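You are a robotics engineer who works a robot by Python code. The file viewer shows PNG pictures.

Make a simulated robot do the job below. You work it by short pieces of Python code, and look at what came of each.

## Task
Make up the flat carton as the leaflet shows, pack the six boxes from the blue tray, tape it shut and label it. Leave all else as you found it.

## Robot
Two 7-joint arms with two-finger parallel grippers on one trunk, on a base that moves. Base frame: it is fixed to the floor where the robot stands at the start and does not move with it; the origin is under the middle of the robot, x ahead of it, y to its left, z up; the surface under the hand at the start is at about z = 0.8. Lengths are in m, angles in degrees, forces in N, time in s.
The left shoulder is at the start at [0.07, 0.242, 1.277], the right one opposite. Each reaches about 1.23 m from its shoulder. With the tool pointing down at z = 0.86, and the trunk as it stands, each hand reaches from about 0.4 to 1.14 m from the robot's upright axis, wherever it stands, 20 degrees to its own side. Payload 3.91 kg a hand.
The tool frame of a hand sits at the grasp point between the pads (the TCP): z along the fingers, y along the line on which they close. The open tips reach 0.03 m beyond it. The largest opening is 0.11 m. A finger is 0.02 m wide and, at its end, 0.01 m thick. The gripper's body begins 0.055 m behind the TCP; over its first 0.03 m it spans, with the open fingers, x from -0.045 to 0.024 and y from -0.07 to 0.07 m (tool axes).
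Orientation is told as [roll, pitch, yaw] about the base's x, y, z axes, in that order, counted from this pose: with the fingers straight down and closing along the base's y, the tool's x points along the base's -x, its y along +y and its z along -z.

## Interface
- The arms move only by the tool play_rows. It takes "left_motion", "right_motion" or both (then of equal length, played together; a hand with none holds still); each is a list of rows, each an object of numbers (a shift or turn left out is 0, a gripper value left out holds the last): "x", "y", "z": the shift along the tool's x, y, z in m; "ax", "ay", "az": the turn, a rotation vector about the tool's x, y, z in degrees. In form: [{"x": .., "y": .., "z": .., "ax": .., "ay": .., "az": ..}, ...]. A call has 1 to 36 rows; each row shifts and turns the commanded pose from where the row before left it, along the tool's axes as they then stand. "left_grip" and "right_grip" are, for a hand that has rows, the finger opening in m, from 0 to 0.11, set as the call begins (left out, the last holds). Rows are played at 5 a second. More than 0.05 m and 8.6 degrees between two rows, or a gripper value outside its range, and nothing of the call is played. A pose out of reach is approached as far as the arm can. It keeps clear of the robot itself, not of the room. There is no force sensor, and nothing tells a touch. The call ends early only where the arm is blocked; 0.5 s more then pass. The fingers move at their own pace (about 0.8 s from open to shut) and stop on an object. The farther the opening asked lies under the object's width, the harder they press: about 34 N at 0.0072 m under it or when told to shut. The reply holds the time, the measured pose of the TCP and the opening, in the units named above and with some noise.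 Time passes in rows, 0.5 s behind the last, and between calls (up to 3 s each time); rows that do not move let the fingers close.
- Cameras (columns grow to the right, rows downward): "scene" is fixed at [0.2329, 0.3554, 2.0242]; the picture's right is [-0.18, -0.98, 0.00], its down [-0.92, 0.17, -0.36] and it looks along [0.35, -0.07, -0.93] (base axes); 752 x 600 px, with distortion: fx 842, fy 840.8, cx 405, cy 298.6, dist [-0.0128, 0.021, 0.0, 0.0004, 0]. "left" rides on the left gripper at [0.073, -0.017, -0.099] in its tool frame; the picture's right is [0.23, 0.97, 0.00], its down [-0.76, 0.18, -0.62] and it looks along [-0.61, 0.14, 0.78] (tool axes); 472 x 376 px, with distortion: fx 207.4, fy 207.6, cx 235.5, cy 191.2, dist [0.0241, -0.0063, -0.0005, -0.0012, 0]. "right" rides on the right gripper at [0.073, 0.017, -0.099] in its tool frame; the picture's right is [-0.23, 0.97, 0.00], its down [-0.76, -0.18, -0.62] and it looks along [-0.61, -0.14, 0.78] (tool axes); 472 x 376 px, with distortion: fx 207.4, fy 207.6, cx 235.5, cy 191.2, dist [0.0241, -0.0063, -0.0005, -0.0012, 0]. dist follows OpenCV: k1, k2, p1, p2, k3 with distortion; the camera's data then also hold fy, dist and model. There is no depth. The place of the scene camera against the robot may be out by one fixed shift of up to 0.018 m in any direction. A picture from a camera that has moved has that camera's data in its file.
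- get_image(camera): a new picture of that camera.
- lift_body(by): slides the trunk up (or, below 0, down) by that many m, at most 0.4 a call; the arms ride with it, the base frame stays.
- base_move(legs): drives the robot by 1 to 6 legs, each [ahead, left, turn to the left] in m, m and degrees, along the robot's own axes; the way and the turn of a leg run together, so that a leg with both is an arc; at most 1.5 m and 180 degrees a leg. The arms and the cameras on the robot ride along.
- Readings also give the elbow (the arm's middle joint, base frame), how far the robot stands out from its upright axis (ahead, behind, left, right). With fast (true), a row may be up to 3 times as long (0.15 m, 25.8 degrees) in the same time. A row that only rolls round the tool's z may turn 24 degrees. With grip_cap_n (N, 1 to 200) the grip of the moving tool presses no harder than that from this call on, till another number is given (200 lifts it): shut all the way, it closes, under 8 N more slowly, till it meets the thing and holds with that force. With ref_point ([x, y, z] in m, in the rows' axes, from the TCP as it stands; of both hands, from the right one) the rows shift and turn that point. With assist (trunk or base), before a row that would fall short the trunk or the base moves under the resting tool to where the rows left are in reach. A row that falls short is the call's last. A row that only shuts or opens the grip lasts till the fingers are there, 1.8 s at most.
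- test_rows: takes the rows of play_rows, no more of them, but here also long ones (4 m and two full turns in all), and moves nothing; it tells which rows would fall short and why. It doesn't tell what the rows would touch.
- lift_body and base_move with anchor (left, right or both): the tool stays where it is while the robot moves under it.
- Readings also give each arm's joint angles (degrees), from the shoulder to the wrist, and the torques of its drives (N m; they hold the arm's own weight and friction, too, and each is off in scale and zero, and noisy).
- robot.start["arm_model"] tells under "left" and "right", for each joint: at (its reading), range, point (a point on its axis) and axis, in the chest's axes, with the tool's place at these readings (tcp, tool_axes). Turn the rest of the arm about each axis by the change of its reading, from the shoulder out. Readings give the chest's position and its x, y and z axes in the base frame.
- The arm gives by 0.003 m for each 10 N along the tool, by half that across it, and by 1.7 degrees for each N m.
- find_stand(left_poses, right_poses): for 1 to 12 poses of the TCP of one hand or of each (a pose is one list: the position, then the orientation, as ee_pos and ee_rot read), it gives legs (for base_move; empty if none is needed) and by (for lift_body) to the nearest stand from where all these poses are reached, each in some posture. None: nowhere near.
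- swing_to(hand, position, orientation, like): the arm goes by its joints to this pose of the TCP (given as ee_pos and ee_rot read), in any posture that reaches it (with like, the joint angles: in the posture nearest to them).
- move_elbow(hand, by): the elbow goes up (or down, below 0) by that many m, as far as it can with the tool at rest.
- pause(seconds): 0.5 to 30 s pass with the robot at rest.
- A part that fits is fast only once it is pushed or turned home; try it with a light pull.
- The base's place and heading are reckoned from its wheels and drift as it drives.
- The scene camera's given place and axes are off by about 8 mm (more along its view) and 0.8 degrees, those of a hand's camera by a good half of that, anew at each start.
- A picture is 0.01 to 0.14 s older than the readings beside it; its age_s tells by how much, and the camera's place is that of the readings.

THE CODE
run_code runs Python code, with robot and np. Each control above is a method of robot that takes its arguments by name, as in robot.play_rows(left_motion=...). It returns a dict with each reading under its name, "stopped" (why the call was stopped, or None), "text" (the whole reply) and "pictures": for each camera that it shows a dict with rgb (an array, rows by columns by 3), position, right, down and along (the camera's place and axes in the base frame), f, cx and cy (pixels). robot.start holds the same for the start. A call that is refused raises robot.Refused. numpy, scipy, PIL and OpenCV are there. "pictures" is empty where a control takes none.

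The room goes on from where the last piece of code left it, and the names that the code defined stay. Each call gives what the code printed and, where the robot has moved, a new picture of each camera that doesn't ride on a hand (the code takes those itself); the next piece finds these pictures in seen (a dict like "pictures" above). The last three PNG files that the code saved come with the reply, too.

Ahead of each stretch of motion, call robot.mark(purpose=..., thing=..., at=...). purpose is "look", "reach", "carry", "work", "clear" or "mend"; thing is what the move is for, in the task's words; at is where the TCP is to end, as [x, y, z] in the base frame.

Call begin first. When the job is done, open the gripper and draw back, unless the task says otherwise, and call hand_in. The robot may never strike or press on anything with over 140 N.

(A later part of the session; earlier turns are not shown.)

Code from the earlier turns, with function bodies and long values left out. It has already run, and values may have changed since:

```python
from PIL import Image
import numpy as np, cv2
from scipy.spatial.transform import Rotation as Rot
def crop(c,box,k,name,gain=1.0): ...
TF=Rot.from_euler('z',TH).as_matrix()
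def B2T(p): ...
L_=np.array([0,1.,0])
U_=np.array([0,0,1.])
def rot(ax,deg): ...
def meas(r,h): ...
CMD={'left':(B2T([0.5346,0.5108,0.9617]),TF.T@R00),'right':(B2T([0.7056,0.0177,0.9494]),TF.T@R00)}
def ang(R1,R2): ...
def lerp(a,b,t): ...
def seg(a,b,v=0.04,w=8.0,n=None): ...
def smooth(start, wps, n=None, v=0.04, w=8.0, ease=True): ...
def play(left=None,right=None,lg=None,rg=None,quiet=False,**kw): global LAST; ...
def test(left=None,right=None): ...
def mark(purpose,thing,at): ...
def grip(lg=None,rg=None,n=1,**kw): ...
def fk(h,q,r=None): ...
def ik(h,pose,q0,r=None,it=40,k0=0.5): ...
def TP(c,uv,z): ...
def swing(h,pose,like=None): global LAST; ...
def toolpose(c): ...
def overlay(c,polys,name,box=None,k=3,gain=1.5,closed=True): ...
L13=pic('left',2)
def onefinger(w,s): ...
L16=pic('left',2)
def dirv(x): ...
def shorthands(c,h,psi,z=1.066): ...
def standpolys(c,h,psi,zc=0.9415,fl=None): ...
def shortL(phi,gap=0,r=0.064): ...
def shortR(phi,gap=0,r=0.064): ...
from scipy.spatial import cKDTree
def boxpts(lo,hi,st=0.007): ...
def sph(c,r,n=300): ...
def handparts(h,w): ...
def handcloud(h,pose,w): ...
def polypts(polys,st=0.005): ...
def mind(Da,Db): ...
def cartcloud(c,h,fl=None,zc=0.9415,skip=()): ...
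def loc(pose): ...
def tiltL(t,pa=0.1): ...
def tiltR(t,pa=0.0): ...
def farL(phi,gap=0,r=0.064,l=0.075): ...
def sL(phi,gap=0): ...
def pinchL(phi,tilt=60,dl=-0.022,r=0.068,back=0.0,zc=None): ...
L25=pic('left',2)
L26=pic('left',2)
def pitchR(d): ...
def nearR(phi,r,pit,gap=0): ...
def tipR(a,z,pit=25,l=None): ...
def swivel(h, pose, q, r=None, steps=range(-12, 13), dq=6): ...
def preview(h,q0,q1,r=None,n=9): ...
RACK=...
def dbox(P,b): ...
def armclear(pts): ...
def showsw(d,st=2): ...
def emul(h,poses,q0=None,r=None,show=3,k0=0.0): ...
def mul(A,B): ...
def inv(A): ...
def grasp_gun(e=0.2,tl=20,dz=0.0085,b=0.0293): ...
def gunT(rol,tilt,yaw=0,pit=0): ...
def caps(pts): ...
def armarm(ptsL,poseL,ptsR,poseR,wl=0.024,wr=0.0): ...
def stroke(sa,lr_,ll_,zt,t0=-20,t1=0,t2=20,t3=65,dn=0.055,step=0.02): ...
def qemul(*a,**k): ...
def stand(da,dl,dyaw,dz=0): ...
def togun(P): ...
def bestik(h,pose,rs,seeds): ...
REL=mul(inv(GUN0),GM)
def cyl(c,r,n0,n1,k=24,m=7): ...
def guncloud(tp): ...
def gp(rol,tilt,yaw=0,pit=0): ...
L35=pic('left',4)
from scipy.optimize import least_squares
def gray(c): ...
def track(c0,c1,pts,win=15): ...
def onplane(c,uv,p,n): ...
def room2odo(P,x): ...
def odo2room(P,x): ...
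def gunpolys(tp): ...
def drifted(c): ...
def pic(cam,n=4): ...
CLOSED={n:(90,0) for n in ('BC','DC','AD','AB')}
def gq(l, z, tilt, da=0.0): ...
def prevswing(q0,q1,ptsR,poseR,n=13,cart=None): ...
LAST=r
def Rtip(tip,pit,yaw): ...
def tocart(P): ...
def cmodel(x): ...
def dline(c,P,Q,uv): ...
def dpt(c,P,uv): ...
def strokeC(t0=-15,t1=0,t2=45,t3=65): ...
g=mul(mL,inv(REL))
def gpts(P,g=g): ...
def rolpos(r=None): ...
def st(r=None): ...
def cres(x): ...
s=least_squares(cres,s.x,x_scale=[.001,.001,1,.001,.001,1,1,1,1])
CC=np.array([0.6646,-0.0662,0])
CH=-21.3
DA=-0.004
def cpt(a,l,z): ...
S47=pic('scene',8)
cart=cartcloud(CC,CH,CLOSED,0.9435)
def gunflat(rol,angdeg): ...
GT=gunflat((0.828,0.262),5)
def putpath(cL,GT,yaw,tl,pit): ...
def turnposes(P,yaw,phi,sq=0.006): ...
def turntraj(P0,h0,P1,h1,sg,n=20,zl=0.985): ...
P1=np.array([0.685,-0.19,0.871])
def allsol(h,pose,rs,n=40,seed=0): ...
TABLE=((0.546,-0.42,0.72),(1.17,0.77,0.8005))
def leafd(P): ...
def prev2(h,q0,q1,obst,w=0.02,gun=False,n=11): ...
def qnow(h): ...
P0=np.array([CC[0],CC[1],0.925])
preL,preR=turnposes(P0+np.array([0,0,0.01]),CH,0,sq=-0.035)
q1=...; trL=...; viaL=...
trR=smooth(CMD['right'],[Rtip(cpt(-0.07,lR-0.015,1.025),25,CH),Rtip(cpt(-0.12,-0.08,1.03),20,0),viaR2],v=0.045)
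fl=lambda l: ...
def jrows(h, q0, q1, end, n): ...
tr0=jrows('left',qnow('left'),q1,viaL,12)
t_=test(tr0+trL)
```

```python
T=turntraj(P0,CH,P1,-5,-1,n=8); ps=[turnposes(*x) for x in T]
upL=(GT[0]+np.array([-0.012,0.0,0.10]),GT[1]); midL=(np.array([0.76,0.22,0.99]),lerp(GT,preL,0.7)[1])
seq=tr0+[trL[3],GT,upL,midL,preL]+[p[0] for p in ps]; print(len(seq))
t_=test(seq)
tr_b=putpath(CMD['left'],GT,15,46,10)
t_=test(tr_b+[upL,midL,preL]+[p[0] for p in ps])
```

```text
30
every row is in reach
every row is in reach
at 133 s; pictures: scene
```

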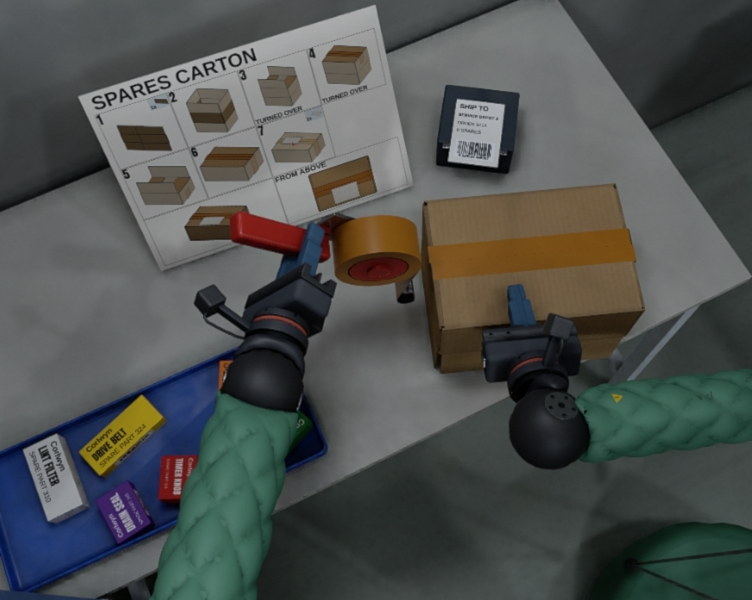

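```python
r=play(tr0+trL[:-1],trR[:-2])
L50=pic('left',4); S50=pic('scene',4); crop(L50,(0,0,472,376),3,'a.png',1.3)
g=mul(meas(LAST,'left'),inv(REL)); print(g[0], g[1].round(3))
```

```text
left p [0.8418 0.4634 0.8571] err mm [ 1.6  2.4 -1.6] rot err [0.1 0.3 0.1] w 0.0218 q [68.5, 50.6, -114.1, 34.2, -40.4, 63.0, 65.2] tq [41.49, 15.9, 8.12, -6.77, 0.26, -0.26, -0.1] elb [0.43 0.35 1.31]
right p [ 0.4978 -0.2345  1.0324] err mm [-1.8  1.4  3.2] rot err [ 0.2 -0.4 -0.4] w 0.0 q [21.9, 32.5, -77.8, 131.0, -39.7, -70.0, -108.9] tq [19.23, 3.38, 4.87, 17.36, -0.99, 0.57, 0.31] elb [ 0.23 -0.78  1.02]
t 138.2 stopped None chest [0.0827, -0.2464, 1.4565]
[0.82858336 0.26372017 0.84416176] [[ 0.996 -0.088  0.002]
 [ 0.088  0.996 -0.003]
 [-0.002  0.003  1.   ]]
at 138 s; pictures: scene, a.png
```

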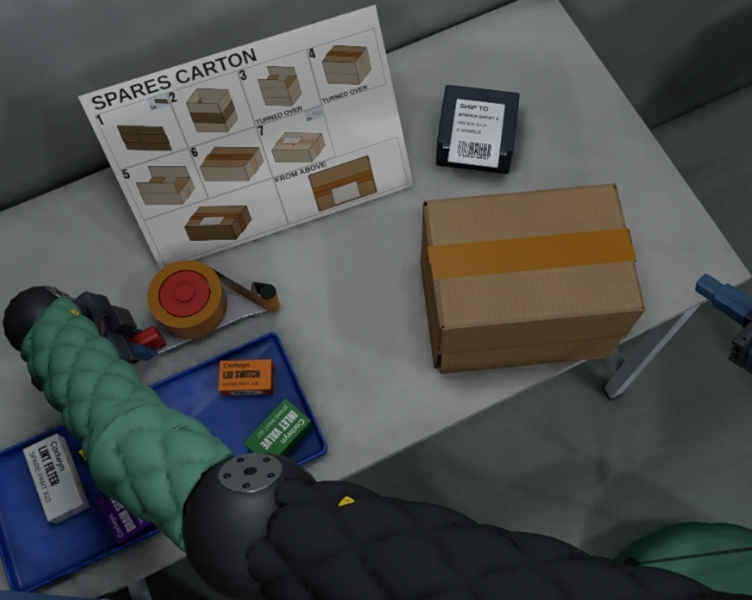

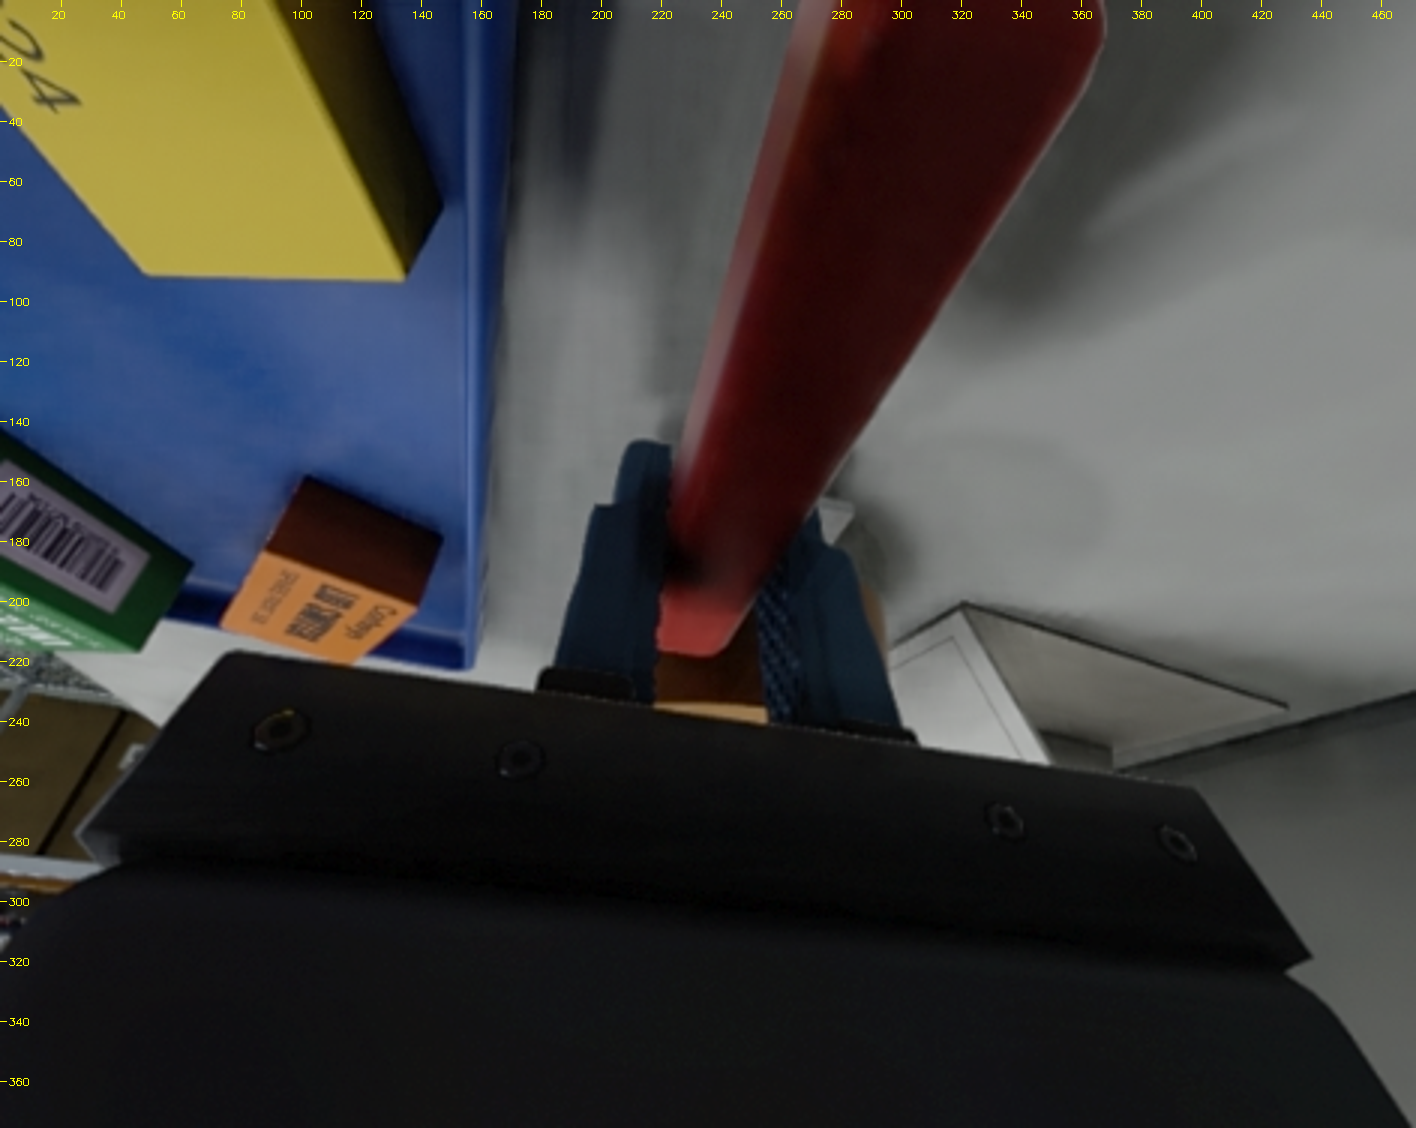

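```python
GTc=(GT[0]+np.array([0,-0.001,0.0015]),GT[1])
r=play(seg(CMD['left'],GTc,n=2),trR[-2:])
GTM=meas(LAST,'left'); GTCMD=CMD['left']
mark('clear','tape gun',tuple(upL[0]))
r=grip(lg=0.05,quiet=True)
upL=(GT[0]-0.075*GT[1][:,2],GT[1])
midL=(np.array([0.78,0.26,0.985]),lerp(GT,preL,0.55)[1]); mid2=(preL[0]+np.array([0.008,0.02,0.035]),lerp(GT,preL,0.95)[1])
trL=smooth(CMD['left'],[upL,midL,mid2,preL],v=0.048,w=8.4); print(len(trL))
gunobs=guncloud(GTM)
o=emul('left',trL,show=3)
for p,x in zip(trL,o):
    hc=handcloud('left',p,0.08); al=np.vstack(list(hc.values())); cl,rl=caps(x[2]); ga=np.vstack(list(gunobs.values()))
    print(mind(hc,gunobs)[0],mind(hc,cart)[0],'table %.3f tray %.3f leaf %.3f arm-gun %.3f'%(dbox(al,TABLE).min(),dbox(al,RACK['tray']).min(),leafd(al),(cKDTree(ga).query(cl)[0]-rl).min()))
```

```text
left p [0.8419 0.4615 0.8416] err mm [0.5 0.8 0.8] rot err [-1.2 -0.  -0.1] w 0.0219 q [65.4, 47.8, -111.9, 28.2, -38.1, 65.2, 61.8] tq [38.66, 16.25, 5.29, -7.8, -0.39, -0.41, -0.32] elb [0.44 0.33 1.29]
right p [ 0.4941 -0.3     1.0223] err mm [-5.9  0.   2.3] rot err [ 0.  -0.3 -0.5] w 0.0 q [22.6, 43.7, -77.8, 133.0, -39.8, -56.7, -104.0] tq [18.81, 11.03, 6.03, 15.97, -0.87, 0.39, 0.29] elb [ 0.2  -0.87  1.08]
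t 139.2 stopped None chest [0.0826, -0.2493, 1.4563]
12
0 [  67.   48. -113.   28.  -39.   66.   62.] err 0.000 m 26 elb [0.45 0.33 1.29] (np.float64(0.147), 'tray')
3 [  73.   57. -111.   47.  -35.   73.   64.] err 0.000 m 36 elb [0.41 0.39 1.35] (np.float64(0.125), 'upright')
6 [  71.   59. -105.   60.  -24.   81.   62.] err 0.000 m 34 elb [0.39 0.4  1.35] (np.float64(0.147), 'upright')
9 [  63.   54. -100.   61.  -10.   92.   55.] err 0.000 m 23 elb [0.41 0.37 1.29] (np.float64(0.1), 'tray')
11 [ 58.  49. -99.  57.  -6.  97.  50.] err 0.000 m 18 elb [0.42 0.34 1.25] (np.float64(0.033), 'tray')
left min clearance (np.float64(0.033), 'tray') at 11 min margin 18 max err 0.000
(28, 'fing', 'handle') (397, 'fing', 'AB') table 0.034 tray 0.000 leaf 1.000 arm-gun 0.149
(42, 'fing', 'handle') (395, 'fing', 'AB') table 0.077 tray 0.029 leaf 1.000 arm-gun 0.190
(39, 'fing', 'roll') (351, 'fing', 'AB') table 0.094 tray 0.048 leaf 0.128 arm-gun 0.197
(59, 'fing', 'roll') (307, 'fing', 'AB') table 0.109 tray 0.064 leaf 0.141 arm-gun 0.198
(66, 'fing', 'roll') (263, 'fing', 'AB') table 0.123 tray 0.080 leaf 0.155 arm-gun 0.194
(82, 'fing', 'roller') (220, 'fing', 'AB') table 0.139 tray 0.096 leaf 0.169 arm-gun 0.185
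(96, 'fing', 'roller') (177, 'fing', 'AB') table 0.150 tray 0.101 leaf 0.182 arm-gun 0.174
(85, 'cam', 'roll') (142, 'fing', 'AB') table 0.132 tray 0.082 leaf 0.181 arm-gun 0.149
(74, 'cam', 'roll') (110, 'fing', 'AB') table 0.110 tray 0.060 leaf 0.178 arm-gun 0.121
(52, 'cam', 'roller') (79, 'fing', 'AB') table 0.089 tray 0.039 leaf 0.171 arm-gun 0.092
(40, 'cam', 'roller') (47, 'fing', 'AB') table 0.054 tray 0.022 leaf 0.152 arm-gun 0.054
(29, 'wrist', 'roller') (37, 'fing', 'AB') table 0.033 tray 0.028 leaf 0.141 arm-gun 0.029
at 140 s; pictures: scene
```

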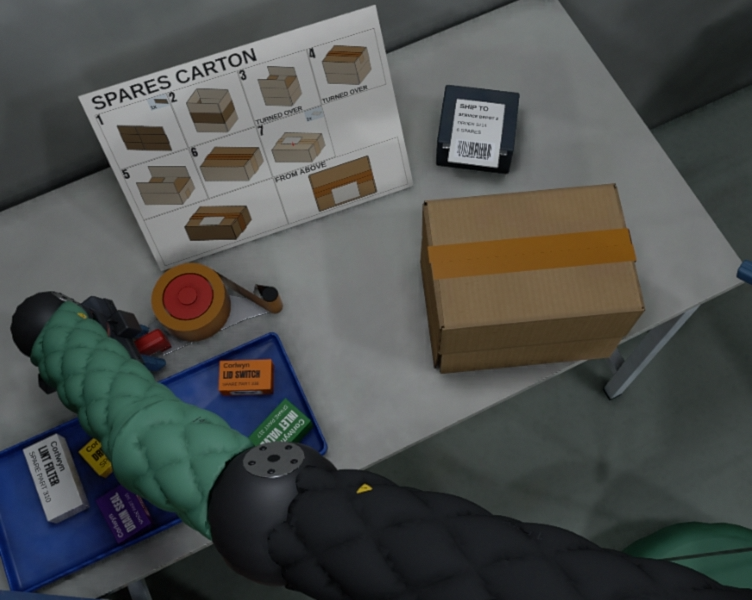

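```python
qR1,e,pts=ik('right',preR,[17,30,-56,100,-45,20,75],k0=0)
trR=jrows('right',qnow('right'),qR1,preR,22)
print(max(round(ang(a[1],b[1]),1) for a,b in zip([CMD['right']]+trR[:-1],trR)), min(mind(handcloud('right',p,0.08),cart)[0] for p in trR))
t_=test(None,trR+[p[1] for p in ps])
o=emul('right',trR,show=3)
```

```text
8.4 (25, 'fing', 'DC')
every row is in reach
0 [ 22.  42. -76. 130. -38. -52. -97.] err 0.000 m 14 elb [ 0.21 -0.86  1.07] (np.float64(0.279), 'table')
3 [ 18.  40. -69. 126. -37. -40. -76.] err 0.000 m 18 elb [ 0.19 -0.84  1.05] (np.float64(0.247), 'table')
6 [ 14.  37. -62. 122. -34. -28. -58.] err 0.000 m 22 elb [ 0.16 -0.82  1.02] (np.float64(0.216), 'table')
9 [ 11.  35. -57. 119. -25. -17. -44.] err 0.000 m 25 elb [ 0.15 -0.8   1.01] (np.float64(0.187), 'table')
12 [ 13.  34. -56. 115. -12.  -8. -32.] err 0.000 m 29 elb [ 0.16 -0.8   1.01] (np.float64(0.158), 'table')
15 [ 17.  36. -60. 111.   3.  -1. -20.] err 0.000 m 33 elb [ 0.19 -0.81  1.02] (np.float64(0.132), 'table')
18 [ 25.  38. -69. 107.  17.   7.  -5.] err 0.000 m 37 elb [ 0.24 -0.83  1.06] (np.float64(0.107), 'table')
21 [ 35.  40. -82. 103.  27.  17.  14.] err 0.000 m 41 elb [ 0.3  -0.84  1.1 ] (np.float64(0.084), 'table')
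right min clearance (np.float64(0.084), 'table') at 21 min margin 14 max err 0.000
at 140 s; pictures: scene
```

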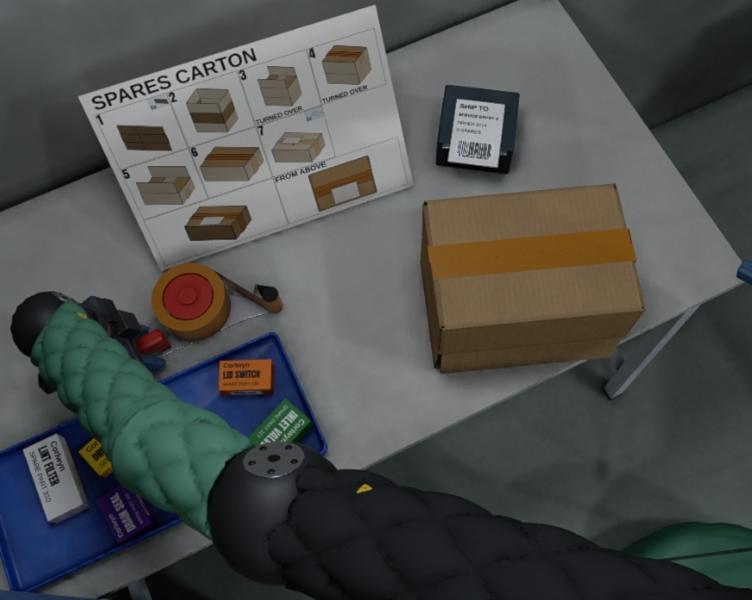

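```python
mark('reach','carton',tuple(turnposes(P0,CH,0)[0][0]))
trL=smooth(CMD['left'],[upL,midL,mid2,preL],n=20,v=0.048,w=8.4)
r=play(trL,trR,rg=0.08)
L51=pic('left',6); R51=pic('right',6); S51=pic('scene',6)
overlay(L51,standpolys(CC,CH,CH+90,0.9425,CLOSED)[9:],'a.png',None,3,1.4); overlay(R51,standpolys(CC,CH,CH+90,0.9425,CLOSED)[3:6],'b.png',None,3,1.4)
```

```text
left p [0.7382 0.1174 0.935 ] err mm [ 1.7 -0.9  0. ] rot err [0.1 0.2 0.1] w 0.0497 q [58.5, 50.4, -99.1, 59.2, -5.9, 95.6, 50.4] tq [36.01, 17.14, 11.18, 1.37, 0.32, 0.01, -0.12] elb [0.41 0.35 1.26]
right p [ 0.5893 -0.2505  0.9336] err mm [-3.4  0.2 -1.4] rot err [ 0.1 -0.6 -0.5] w 0.0802 q [32.9, 40.1, -79.3, 104.4, 25.2, 16.1, 14.3] tq [28.76, 8.16, 9.9, 14.34, -0.11, 0.85, 0.15] elb [ 0.28 -0.84  1.09]
t 145.5 stopped None chest [0.0823, -0.2491, 1.4568]
at 145 s; pictures: scene, a.png, b.png
```

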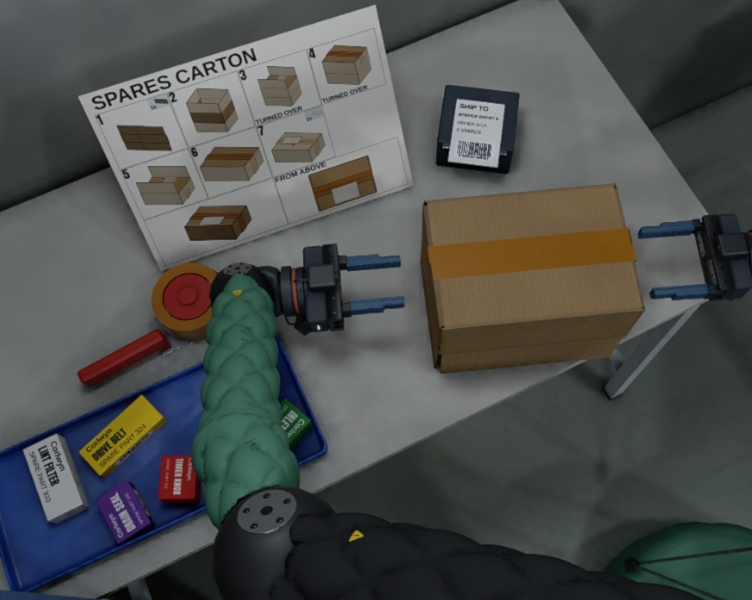

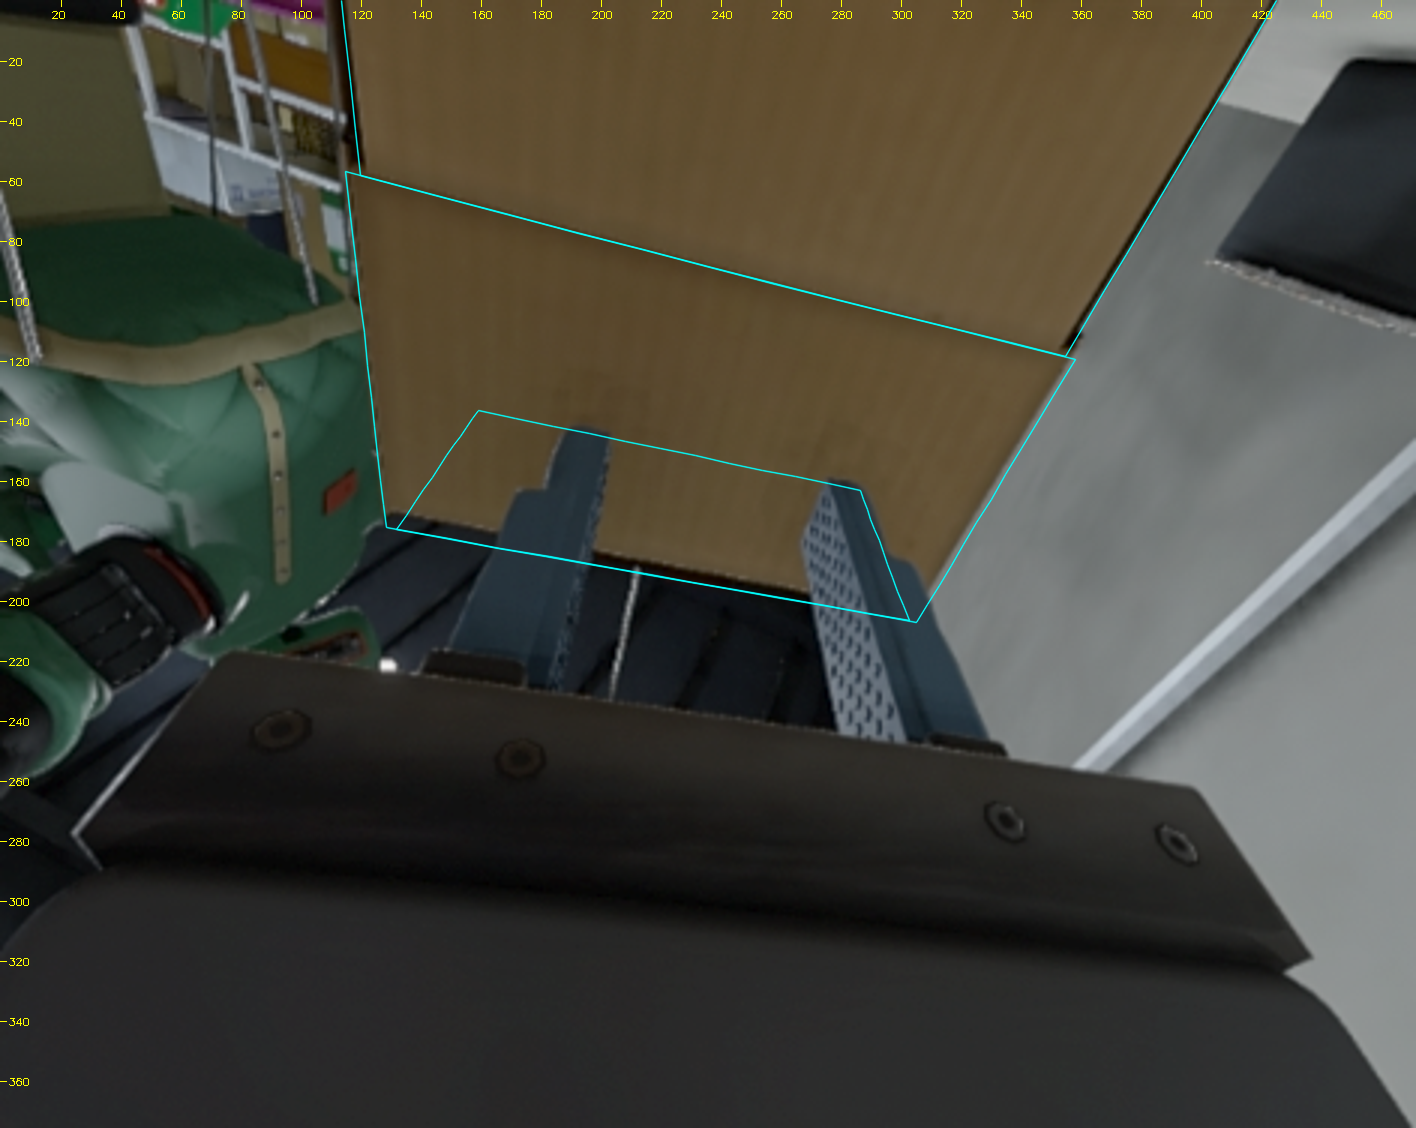

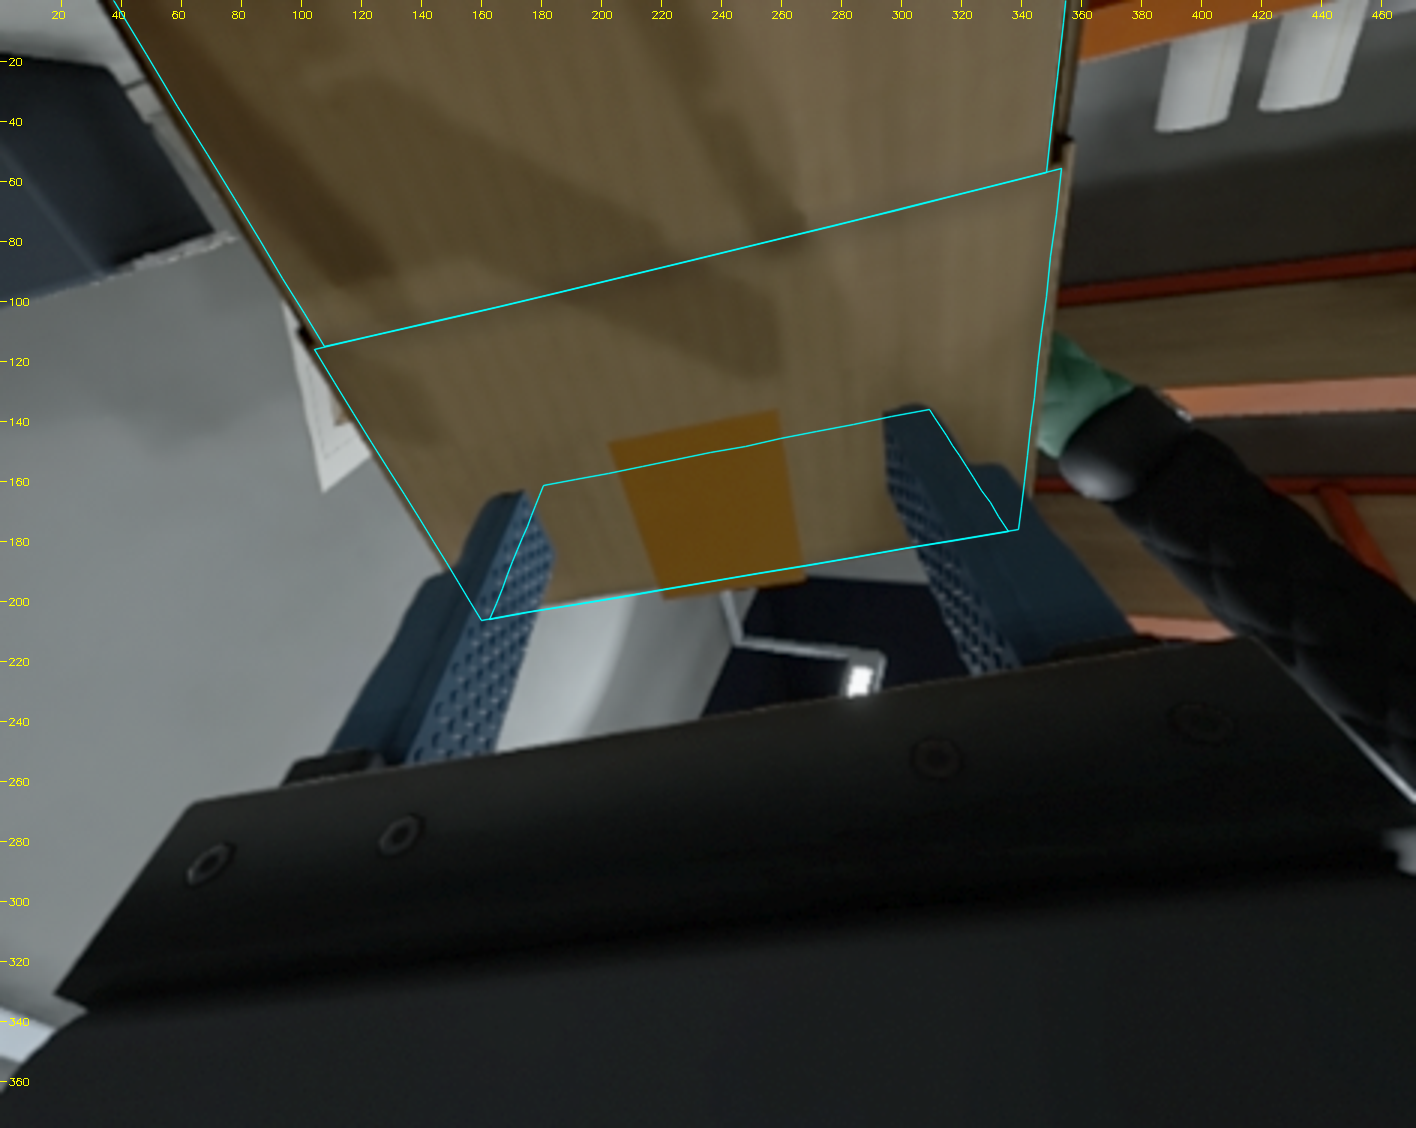

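```python
def toolT(c):
    p,R=toolpose(c); return B2T(p),TF.T@R
L47pose=None
crop(L51,(150,150,320,230),8,'a.png',1.8)
# pose at S47: rebuild from reading
pose47=(np.array([0.7638,0.2385,1.0391]),Rot.from_rotvec(np.radians([0.8,-0.3,-0.1])).as_matrix()@gq(0.1415,0.943,70,DA-0.001)[1])
wl=lambda z:[cpt(a,0.133,z) for a in (-0.09,0.09)]
overlay(S47,gunpolys(pose47)[:2]+[wl(0.94),wl(0.9905),wl(0.8945)],'b.png',(400,230,460,330),14,1.8,closed=False)
crop(S47,(400,230,460,330),14,'c.png',2.0)
```

```text
at 145 s; pictures: a.png, b.png, c.png
```

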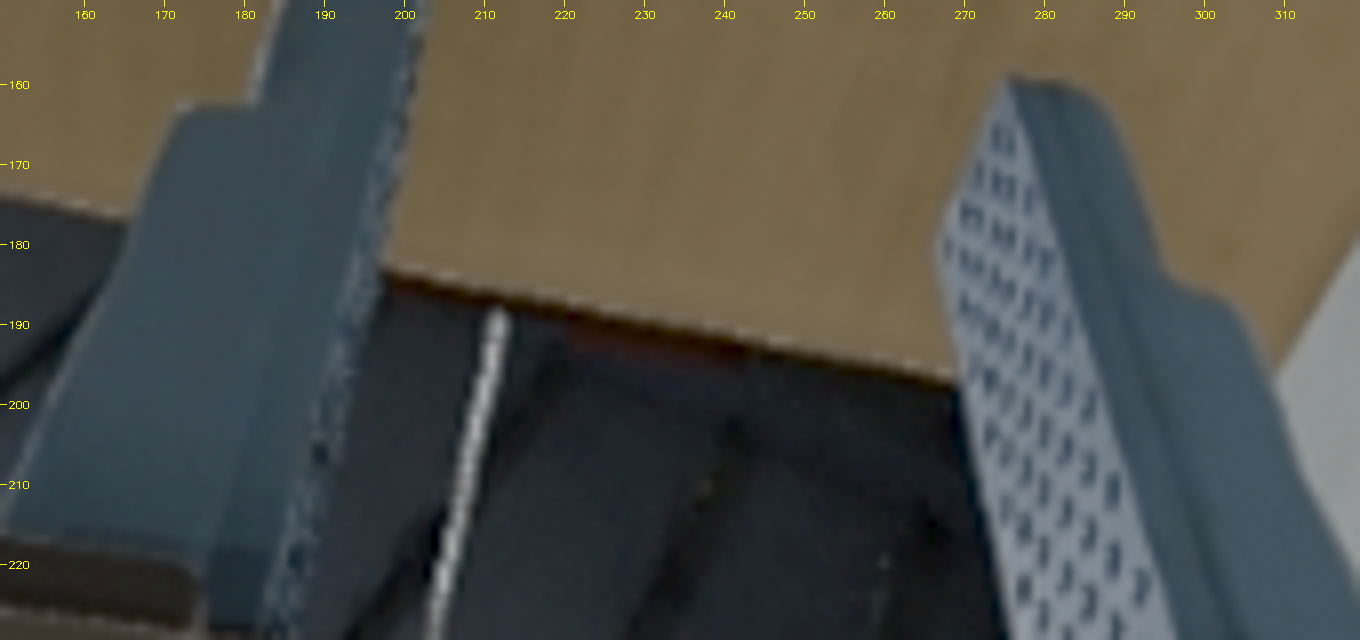

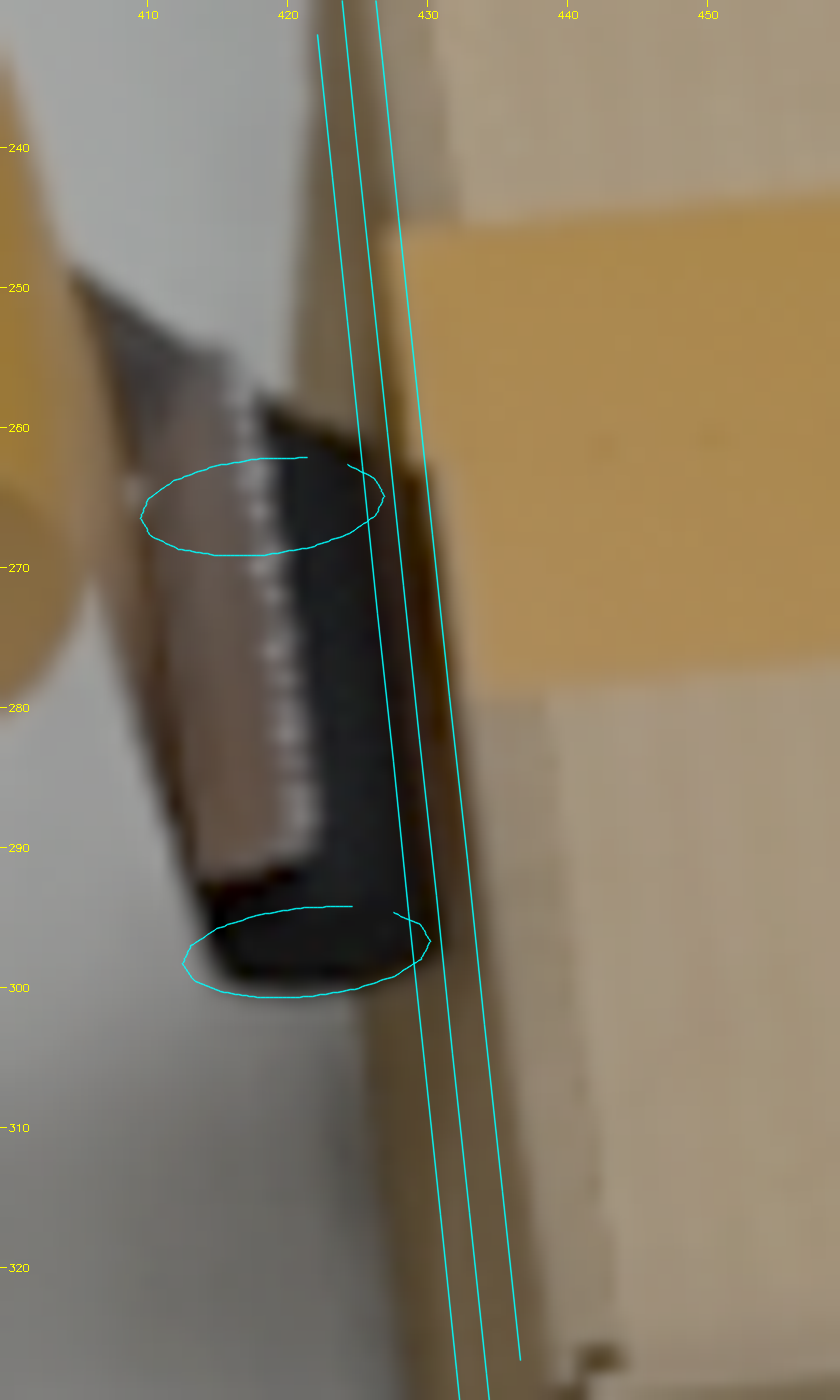

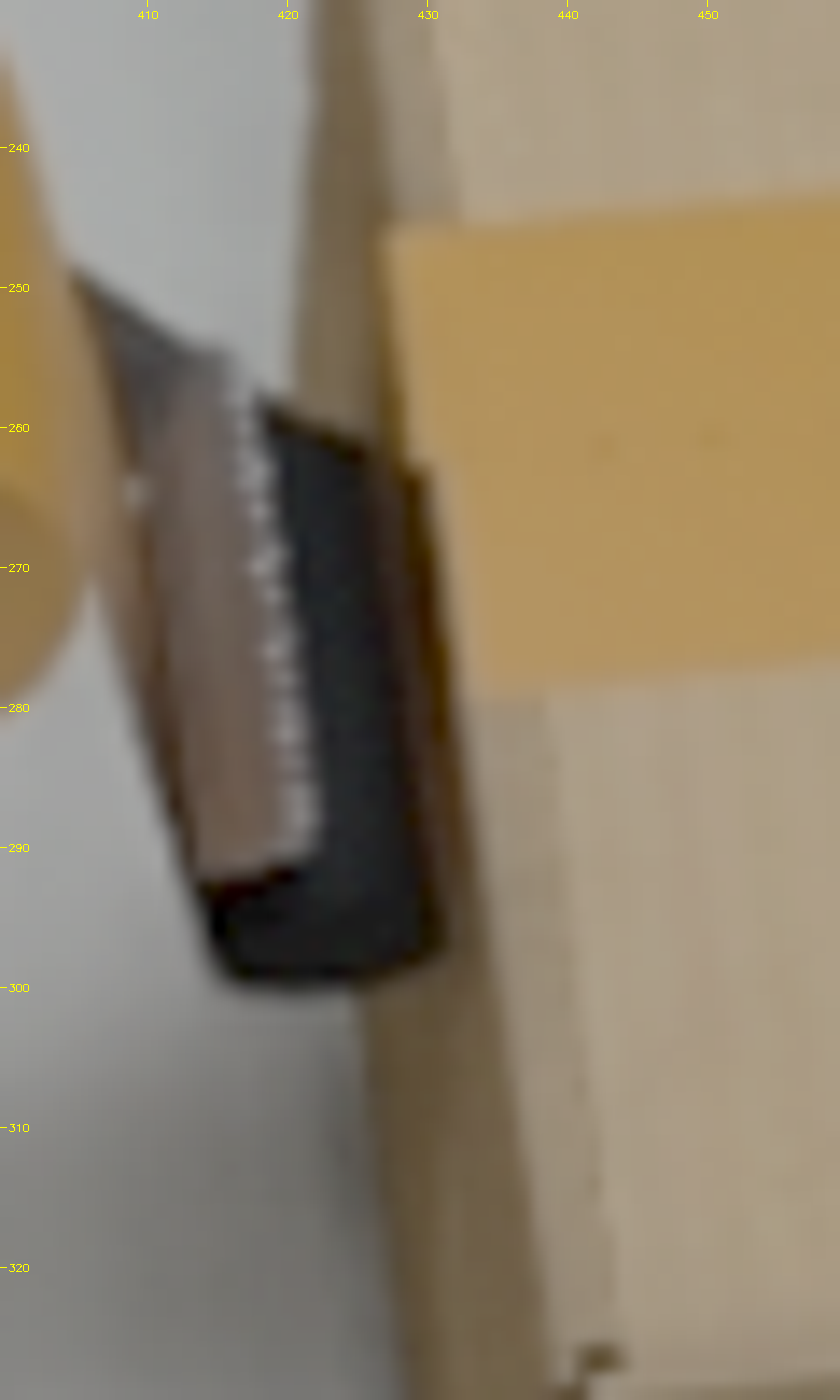

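```python
mark('mend','tape gun',tuple(GT[0]))
print(togun(TP(S51,np.array([[267.5,291.5]]),0.85))+0, TP(S51,np.array([[267.5,291.5]]),0.85), mul(GTM,inv(REL))[0])
crop(S51,(60,250,300,400),6,'a.png',1.4)
overlay(S51,gunpolys(GTM),'b.png',(140,250,300,360),8,1.4)
```

```text
[[-0.123  -0.1613  0.023 ]] [[0.82981798 0.26206185 0.85      ]] [0.82832474 0.26159134 0.83349467]
at 145 s; pictures: a.png, b.png
```

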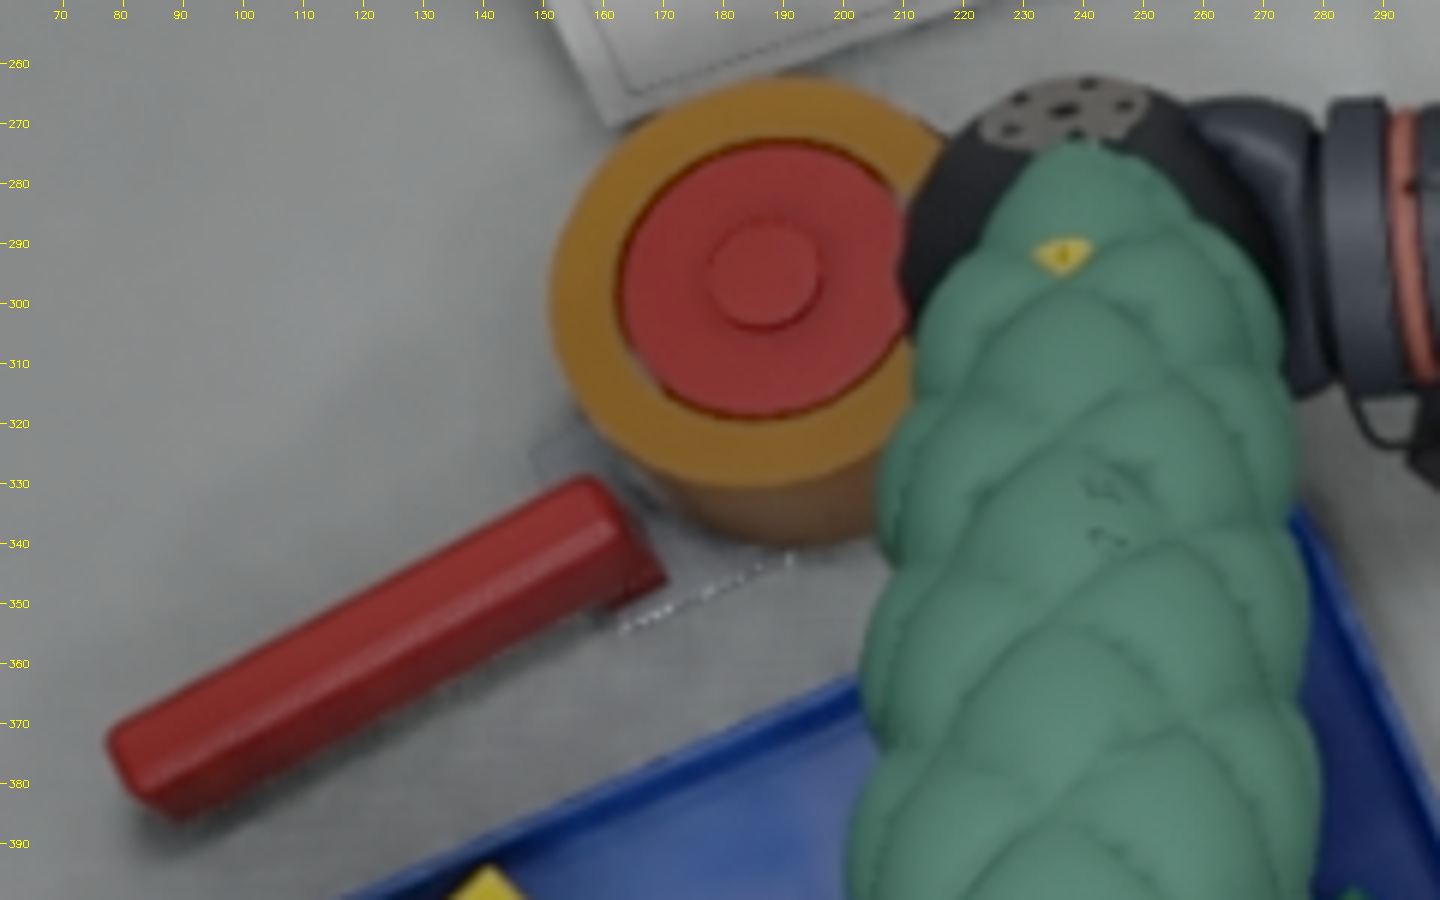

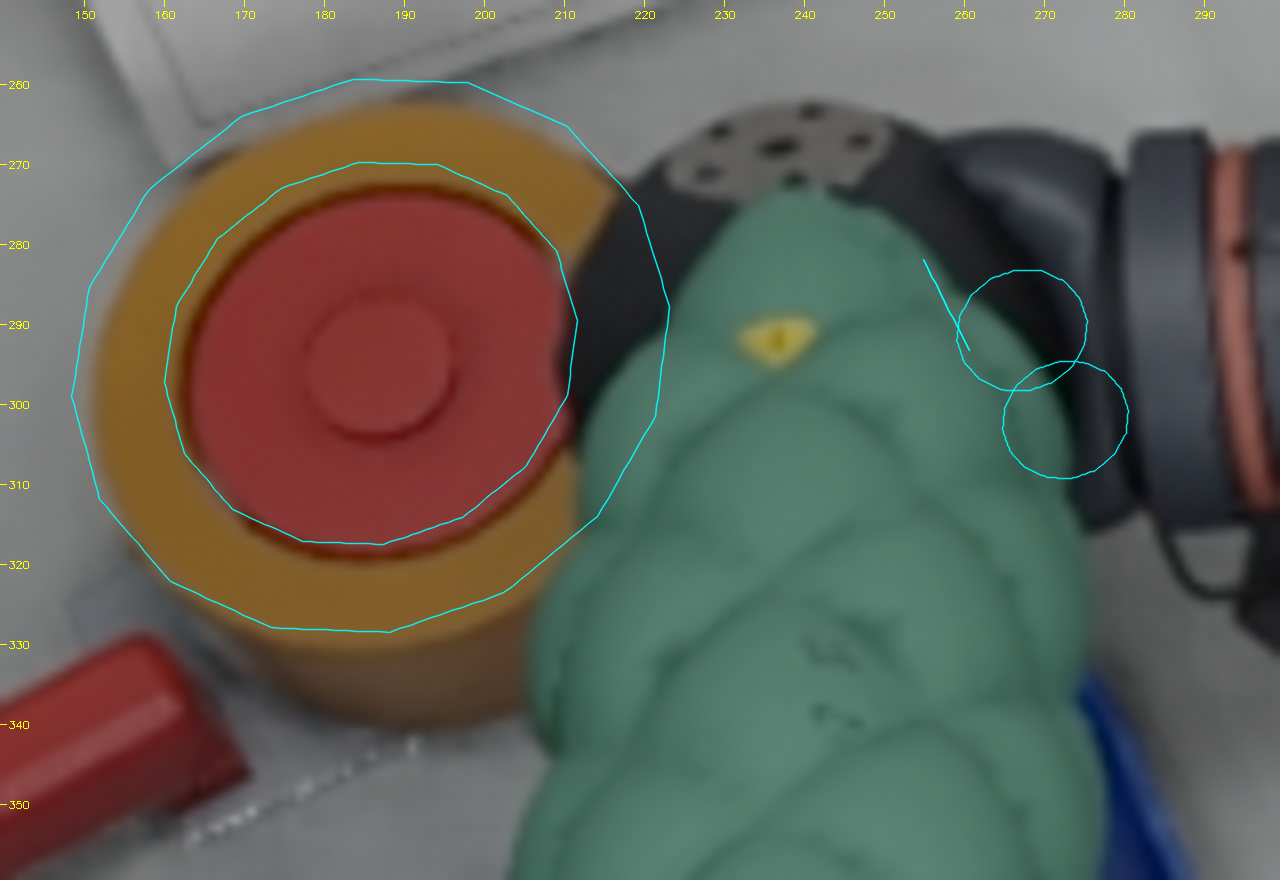

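```python
GUNT=(np.array([0.8283,0.2616,0.827]),np.c_[np.cross(rot(U_,5)@L_,U_),rot(U_,5)@L_,U_])
trL=smooth(CMD['left'],[mid2,midL,(upL[0]+np.array([0,0,0.01]),upL[1]),(GT[0]-0.03*GT[1][:,2],GT[1]),GT],v=0.048,w=8.4)
print(len(trL),min(mind(handcloud('left',p,0.05),gunobs)[0] for p in trL[:-2]),[mind(handcloud('left',p,0.05),gunobs)[0] for p in trL[-4:]])
Pb=np.array([CC[0],CC[1],0.962]); backR=turnposes(Pb,CH,0,sq=0.001)[1]; backR=(backR[0]+np.array([0.003,0,0]),backR[1])
trR=smooth(CMD['right'],[(backR[0]-0.012*backR[1][:,2],backR[1]),backR],n=10)
t_=test(trL,trR); assert 'every row' in t_['text']
r=play(trL,trR)
r=grip(lg=0.0); REL_old=REL; REL=mul(inv(GUNT),meas(LAST,'left')); print(REL[0],REL_old[0],ang(REL[1],REL_old[1]))
S52=pic('scene',8); L52=pic('left',4)
print(track(S51,S52,[[615,185],[644,310],[425,203],[187,295]],9))
a=np.hstack([L35['rgb'][100:250,170:320],L52['rgb'][100:250,170:320]]); Image.fromarray(np.clip(255*(a/255.)**(1/1.5),0,255).astype(np.uint8)).resize((1500,750),Image.BICUBIC).save('c.png')
```

```text
12 (31, 'fing', 'handle') [(48, 'fing', 'roll'), (31, 'fing', 'handle'), (13, 'fing', 'handle'), (11, 'fing', 'plate')]
every row is in reach
left p [0.8405 0.4607 0.8374] err mm [-0.9 -1.  -1.9] rot err [-0.3  0.3 -0.2] w 0.0497 q [65.6, 48.3, -112.3, 29.7, -39.3, 64.1, 62.9] tq [39.53, 17.3, 6.08, -6.21, -0.33, -0.43, 0.0] elb [0.44 0.34 1.29]
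right p [ 0.6059 -0.217   0.9631] err mm [-2.9  0.1  1.1] rot err [ 0.1 -0.6 -0.7] w 0.0802 q [34.3, 37.6, -78.1, 105.2, 25.7, 12.2, 14.9] tq [31.61, 6.07, 10.51, 15.51, -0.18, 1.03, 0.38] elb [ 0.3  -0.83  1.09]
t 148.9 stopped None chest [0.0836, -0.2472, 1.4576]
left p [0.8405 0.4617 0.8383] err mm [-0.9 -0.1 -1. ] rot err [-0.   0.1 -0.3] w 0.0218 q [65.7, 48.7, -112.3, 30.4, -39.5, 63.4, 63.1] tq [36.91, 16.37, 5.96, -6.32, -0.31, -0.65, -0.13] elb [0.44 0.34 1.29]
t 149.7 stopped None chest [0.0825, -0.2479, 1.4588]
[0.0295616  0.19822791 0.0113    ] [0.0307414  0.19782306 0.0123    ] 0.2717668915811368
[[611.36395 185.84656]
 [639.0312  310.81342]
 [421.4264  202.05342]
 [188.02663 296.35617]]
at 150 s; pictures: scene, c.png
```

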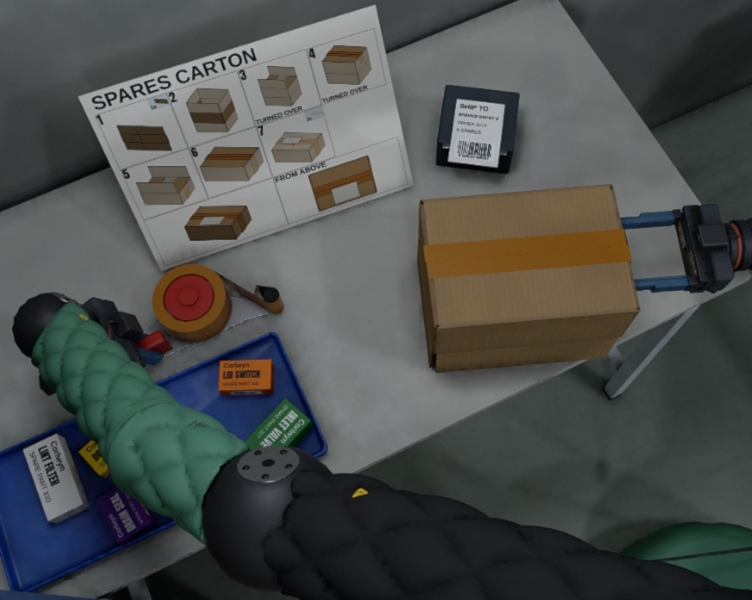

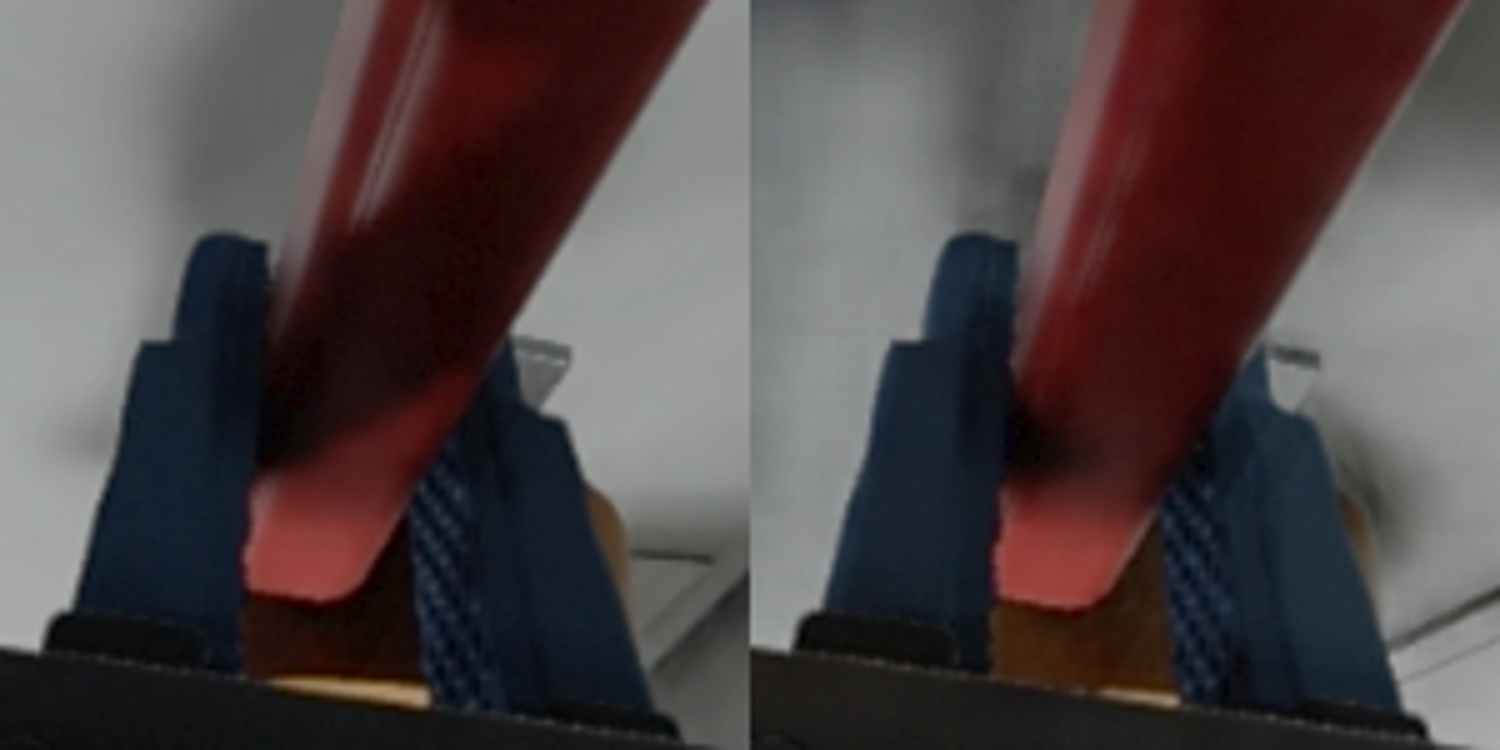

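```python
tipRl=tocart(meas(LAST,'right')[0])[1]+0.03; print(tipRl)
def cres(x):
    m=cmodel(x); r=[]
    r+=list(dpt(S52,m['fw'][1],(612.0,184.7))); r+=list(dpt(S52,m['fw'][0],(420.0,200.5))); r+=list(dpt(S52,m['nw'][1],(639.5,311.8))); r+=list(dpt(S52,m['nw'][0],(437,328)))
    return np.array(r+[(x[4]-0.9945)/0.001,x[5],x[6],x[7]*3,x[8]*3,x[3]/0.002])
s=least_squares(cres,s.x,x_scale=[.001,.001,1,.001,.001,1,1,1,1]); print(s.x.round(4),cres(s.x).round(1), tocart(np.r_[s.x[:2],0]))
crop(S52,(400,170,680,390),5,'a.png',1.4)
```

```text
-0.132
[ 6.65100e-01 -6.08000e-02 -2.10999e+01  2.00000e-03  9.94300e-01
 -0.00000e+00  0.00000e+00  2.02500e-01  5.97000e-02] [-0.1 -0.8  0.6 -1.1  0.1  0.2 -0.6  1.5 -0.2 -0.   0.   0.6  0.2  1. ] [-0.0015  0.0052  0.    ]
at 150 s; pictures: a.png
```

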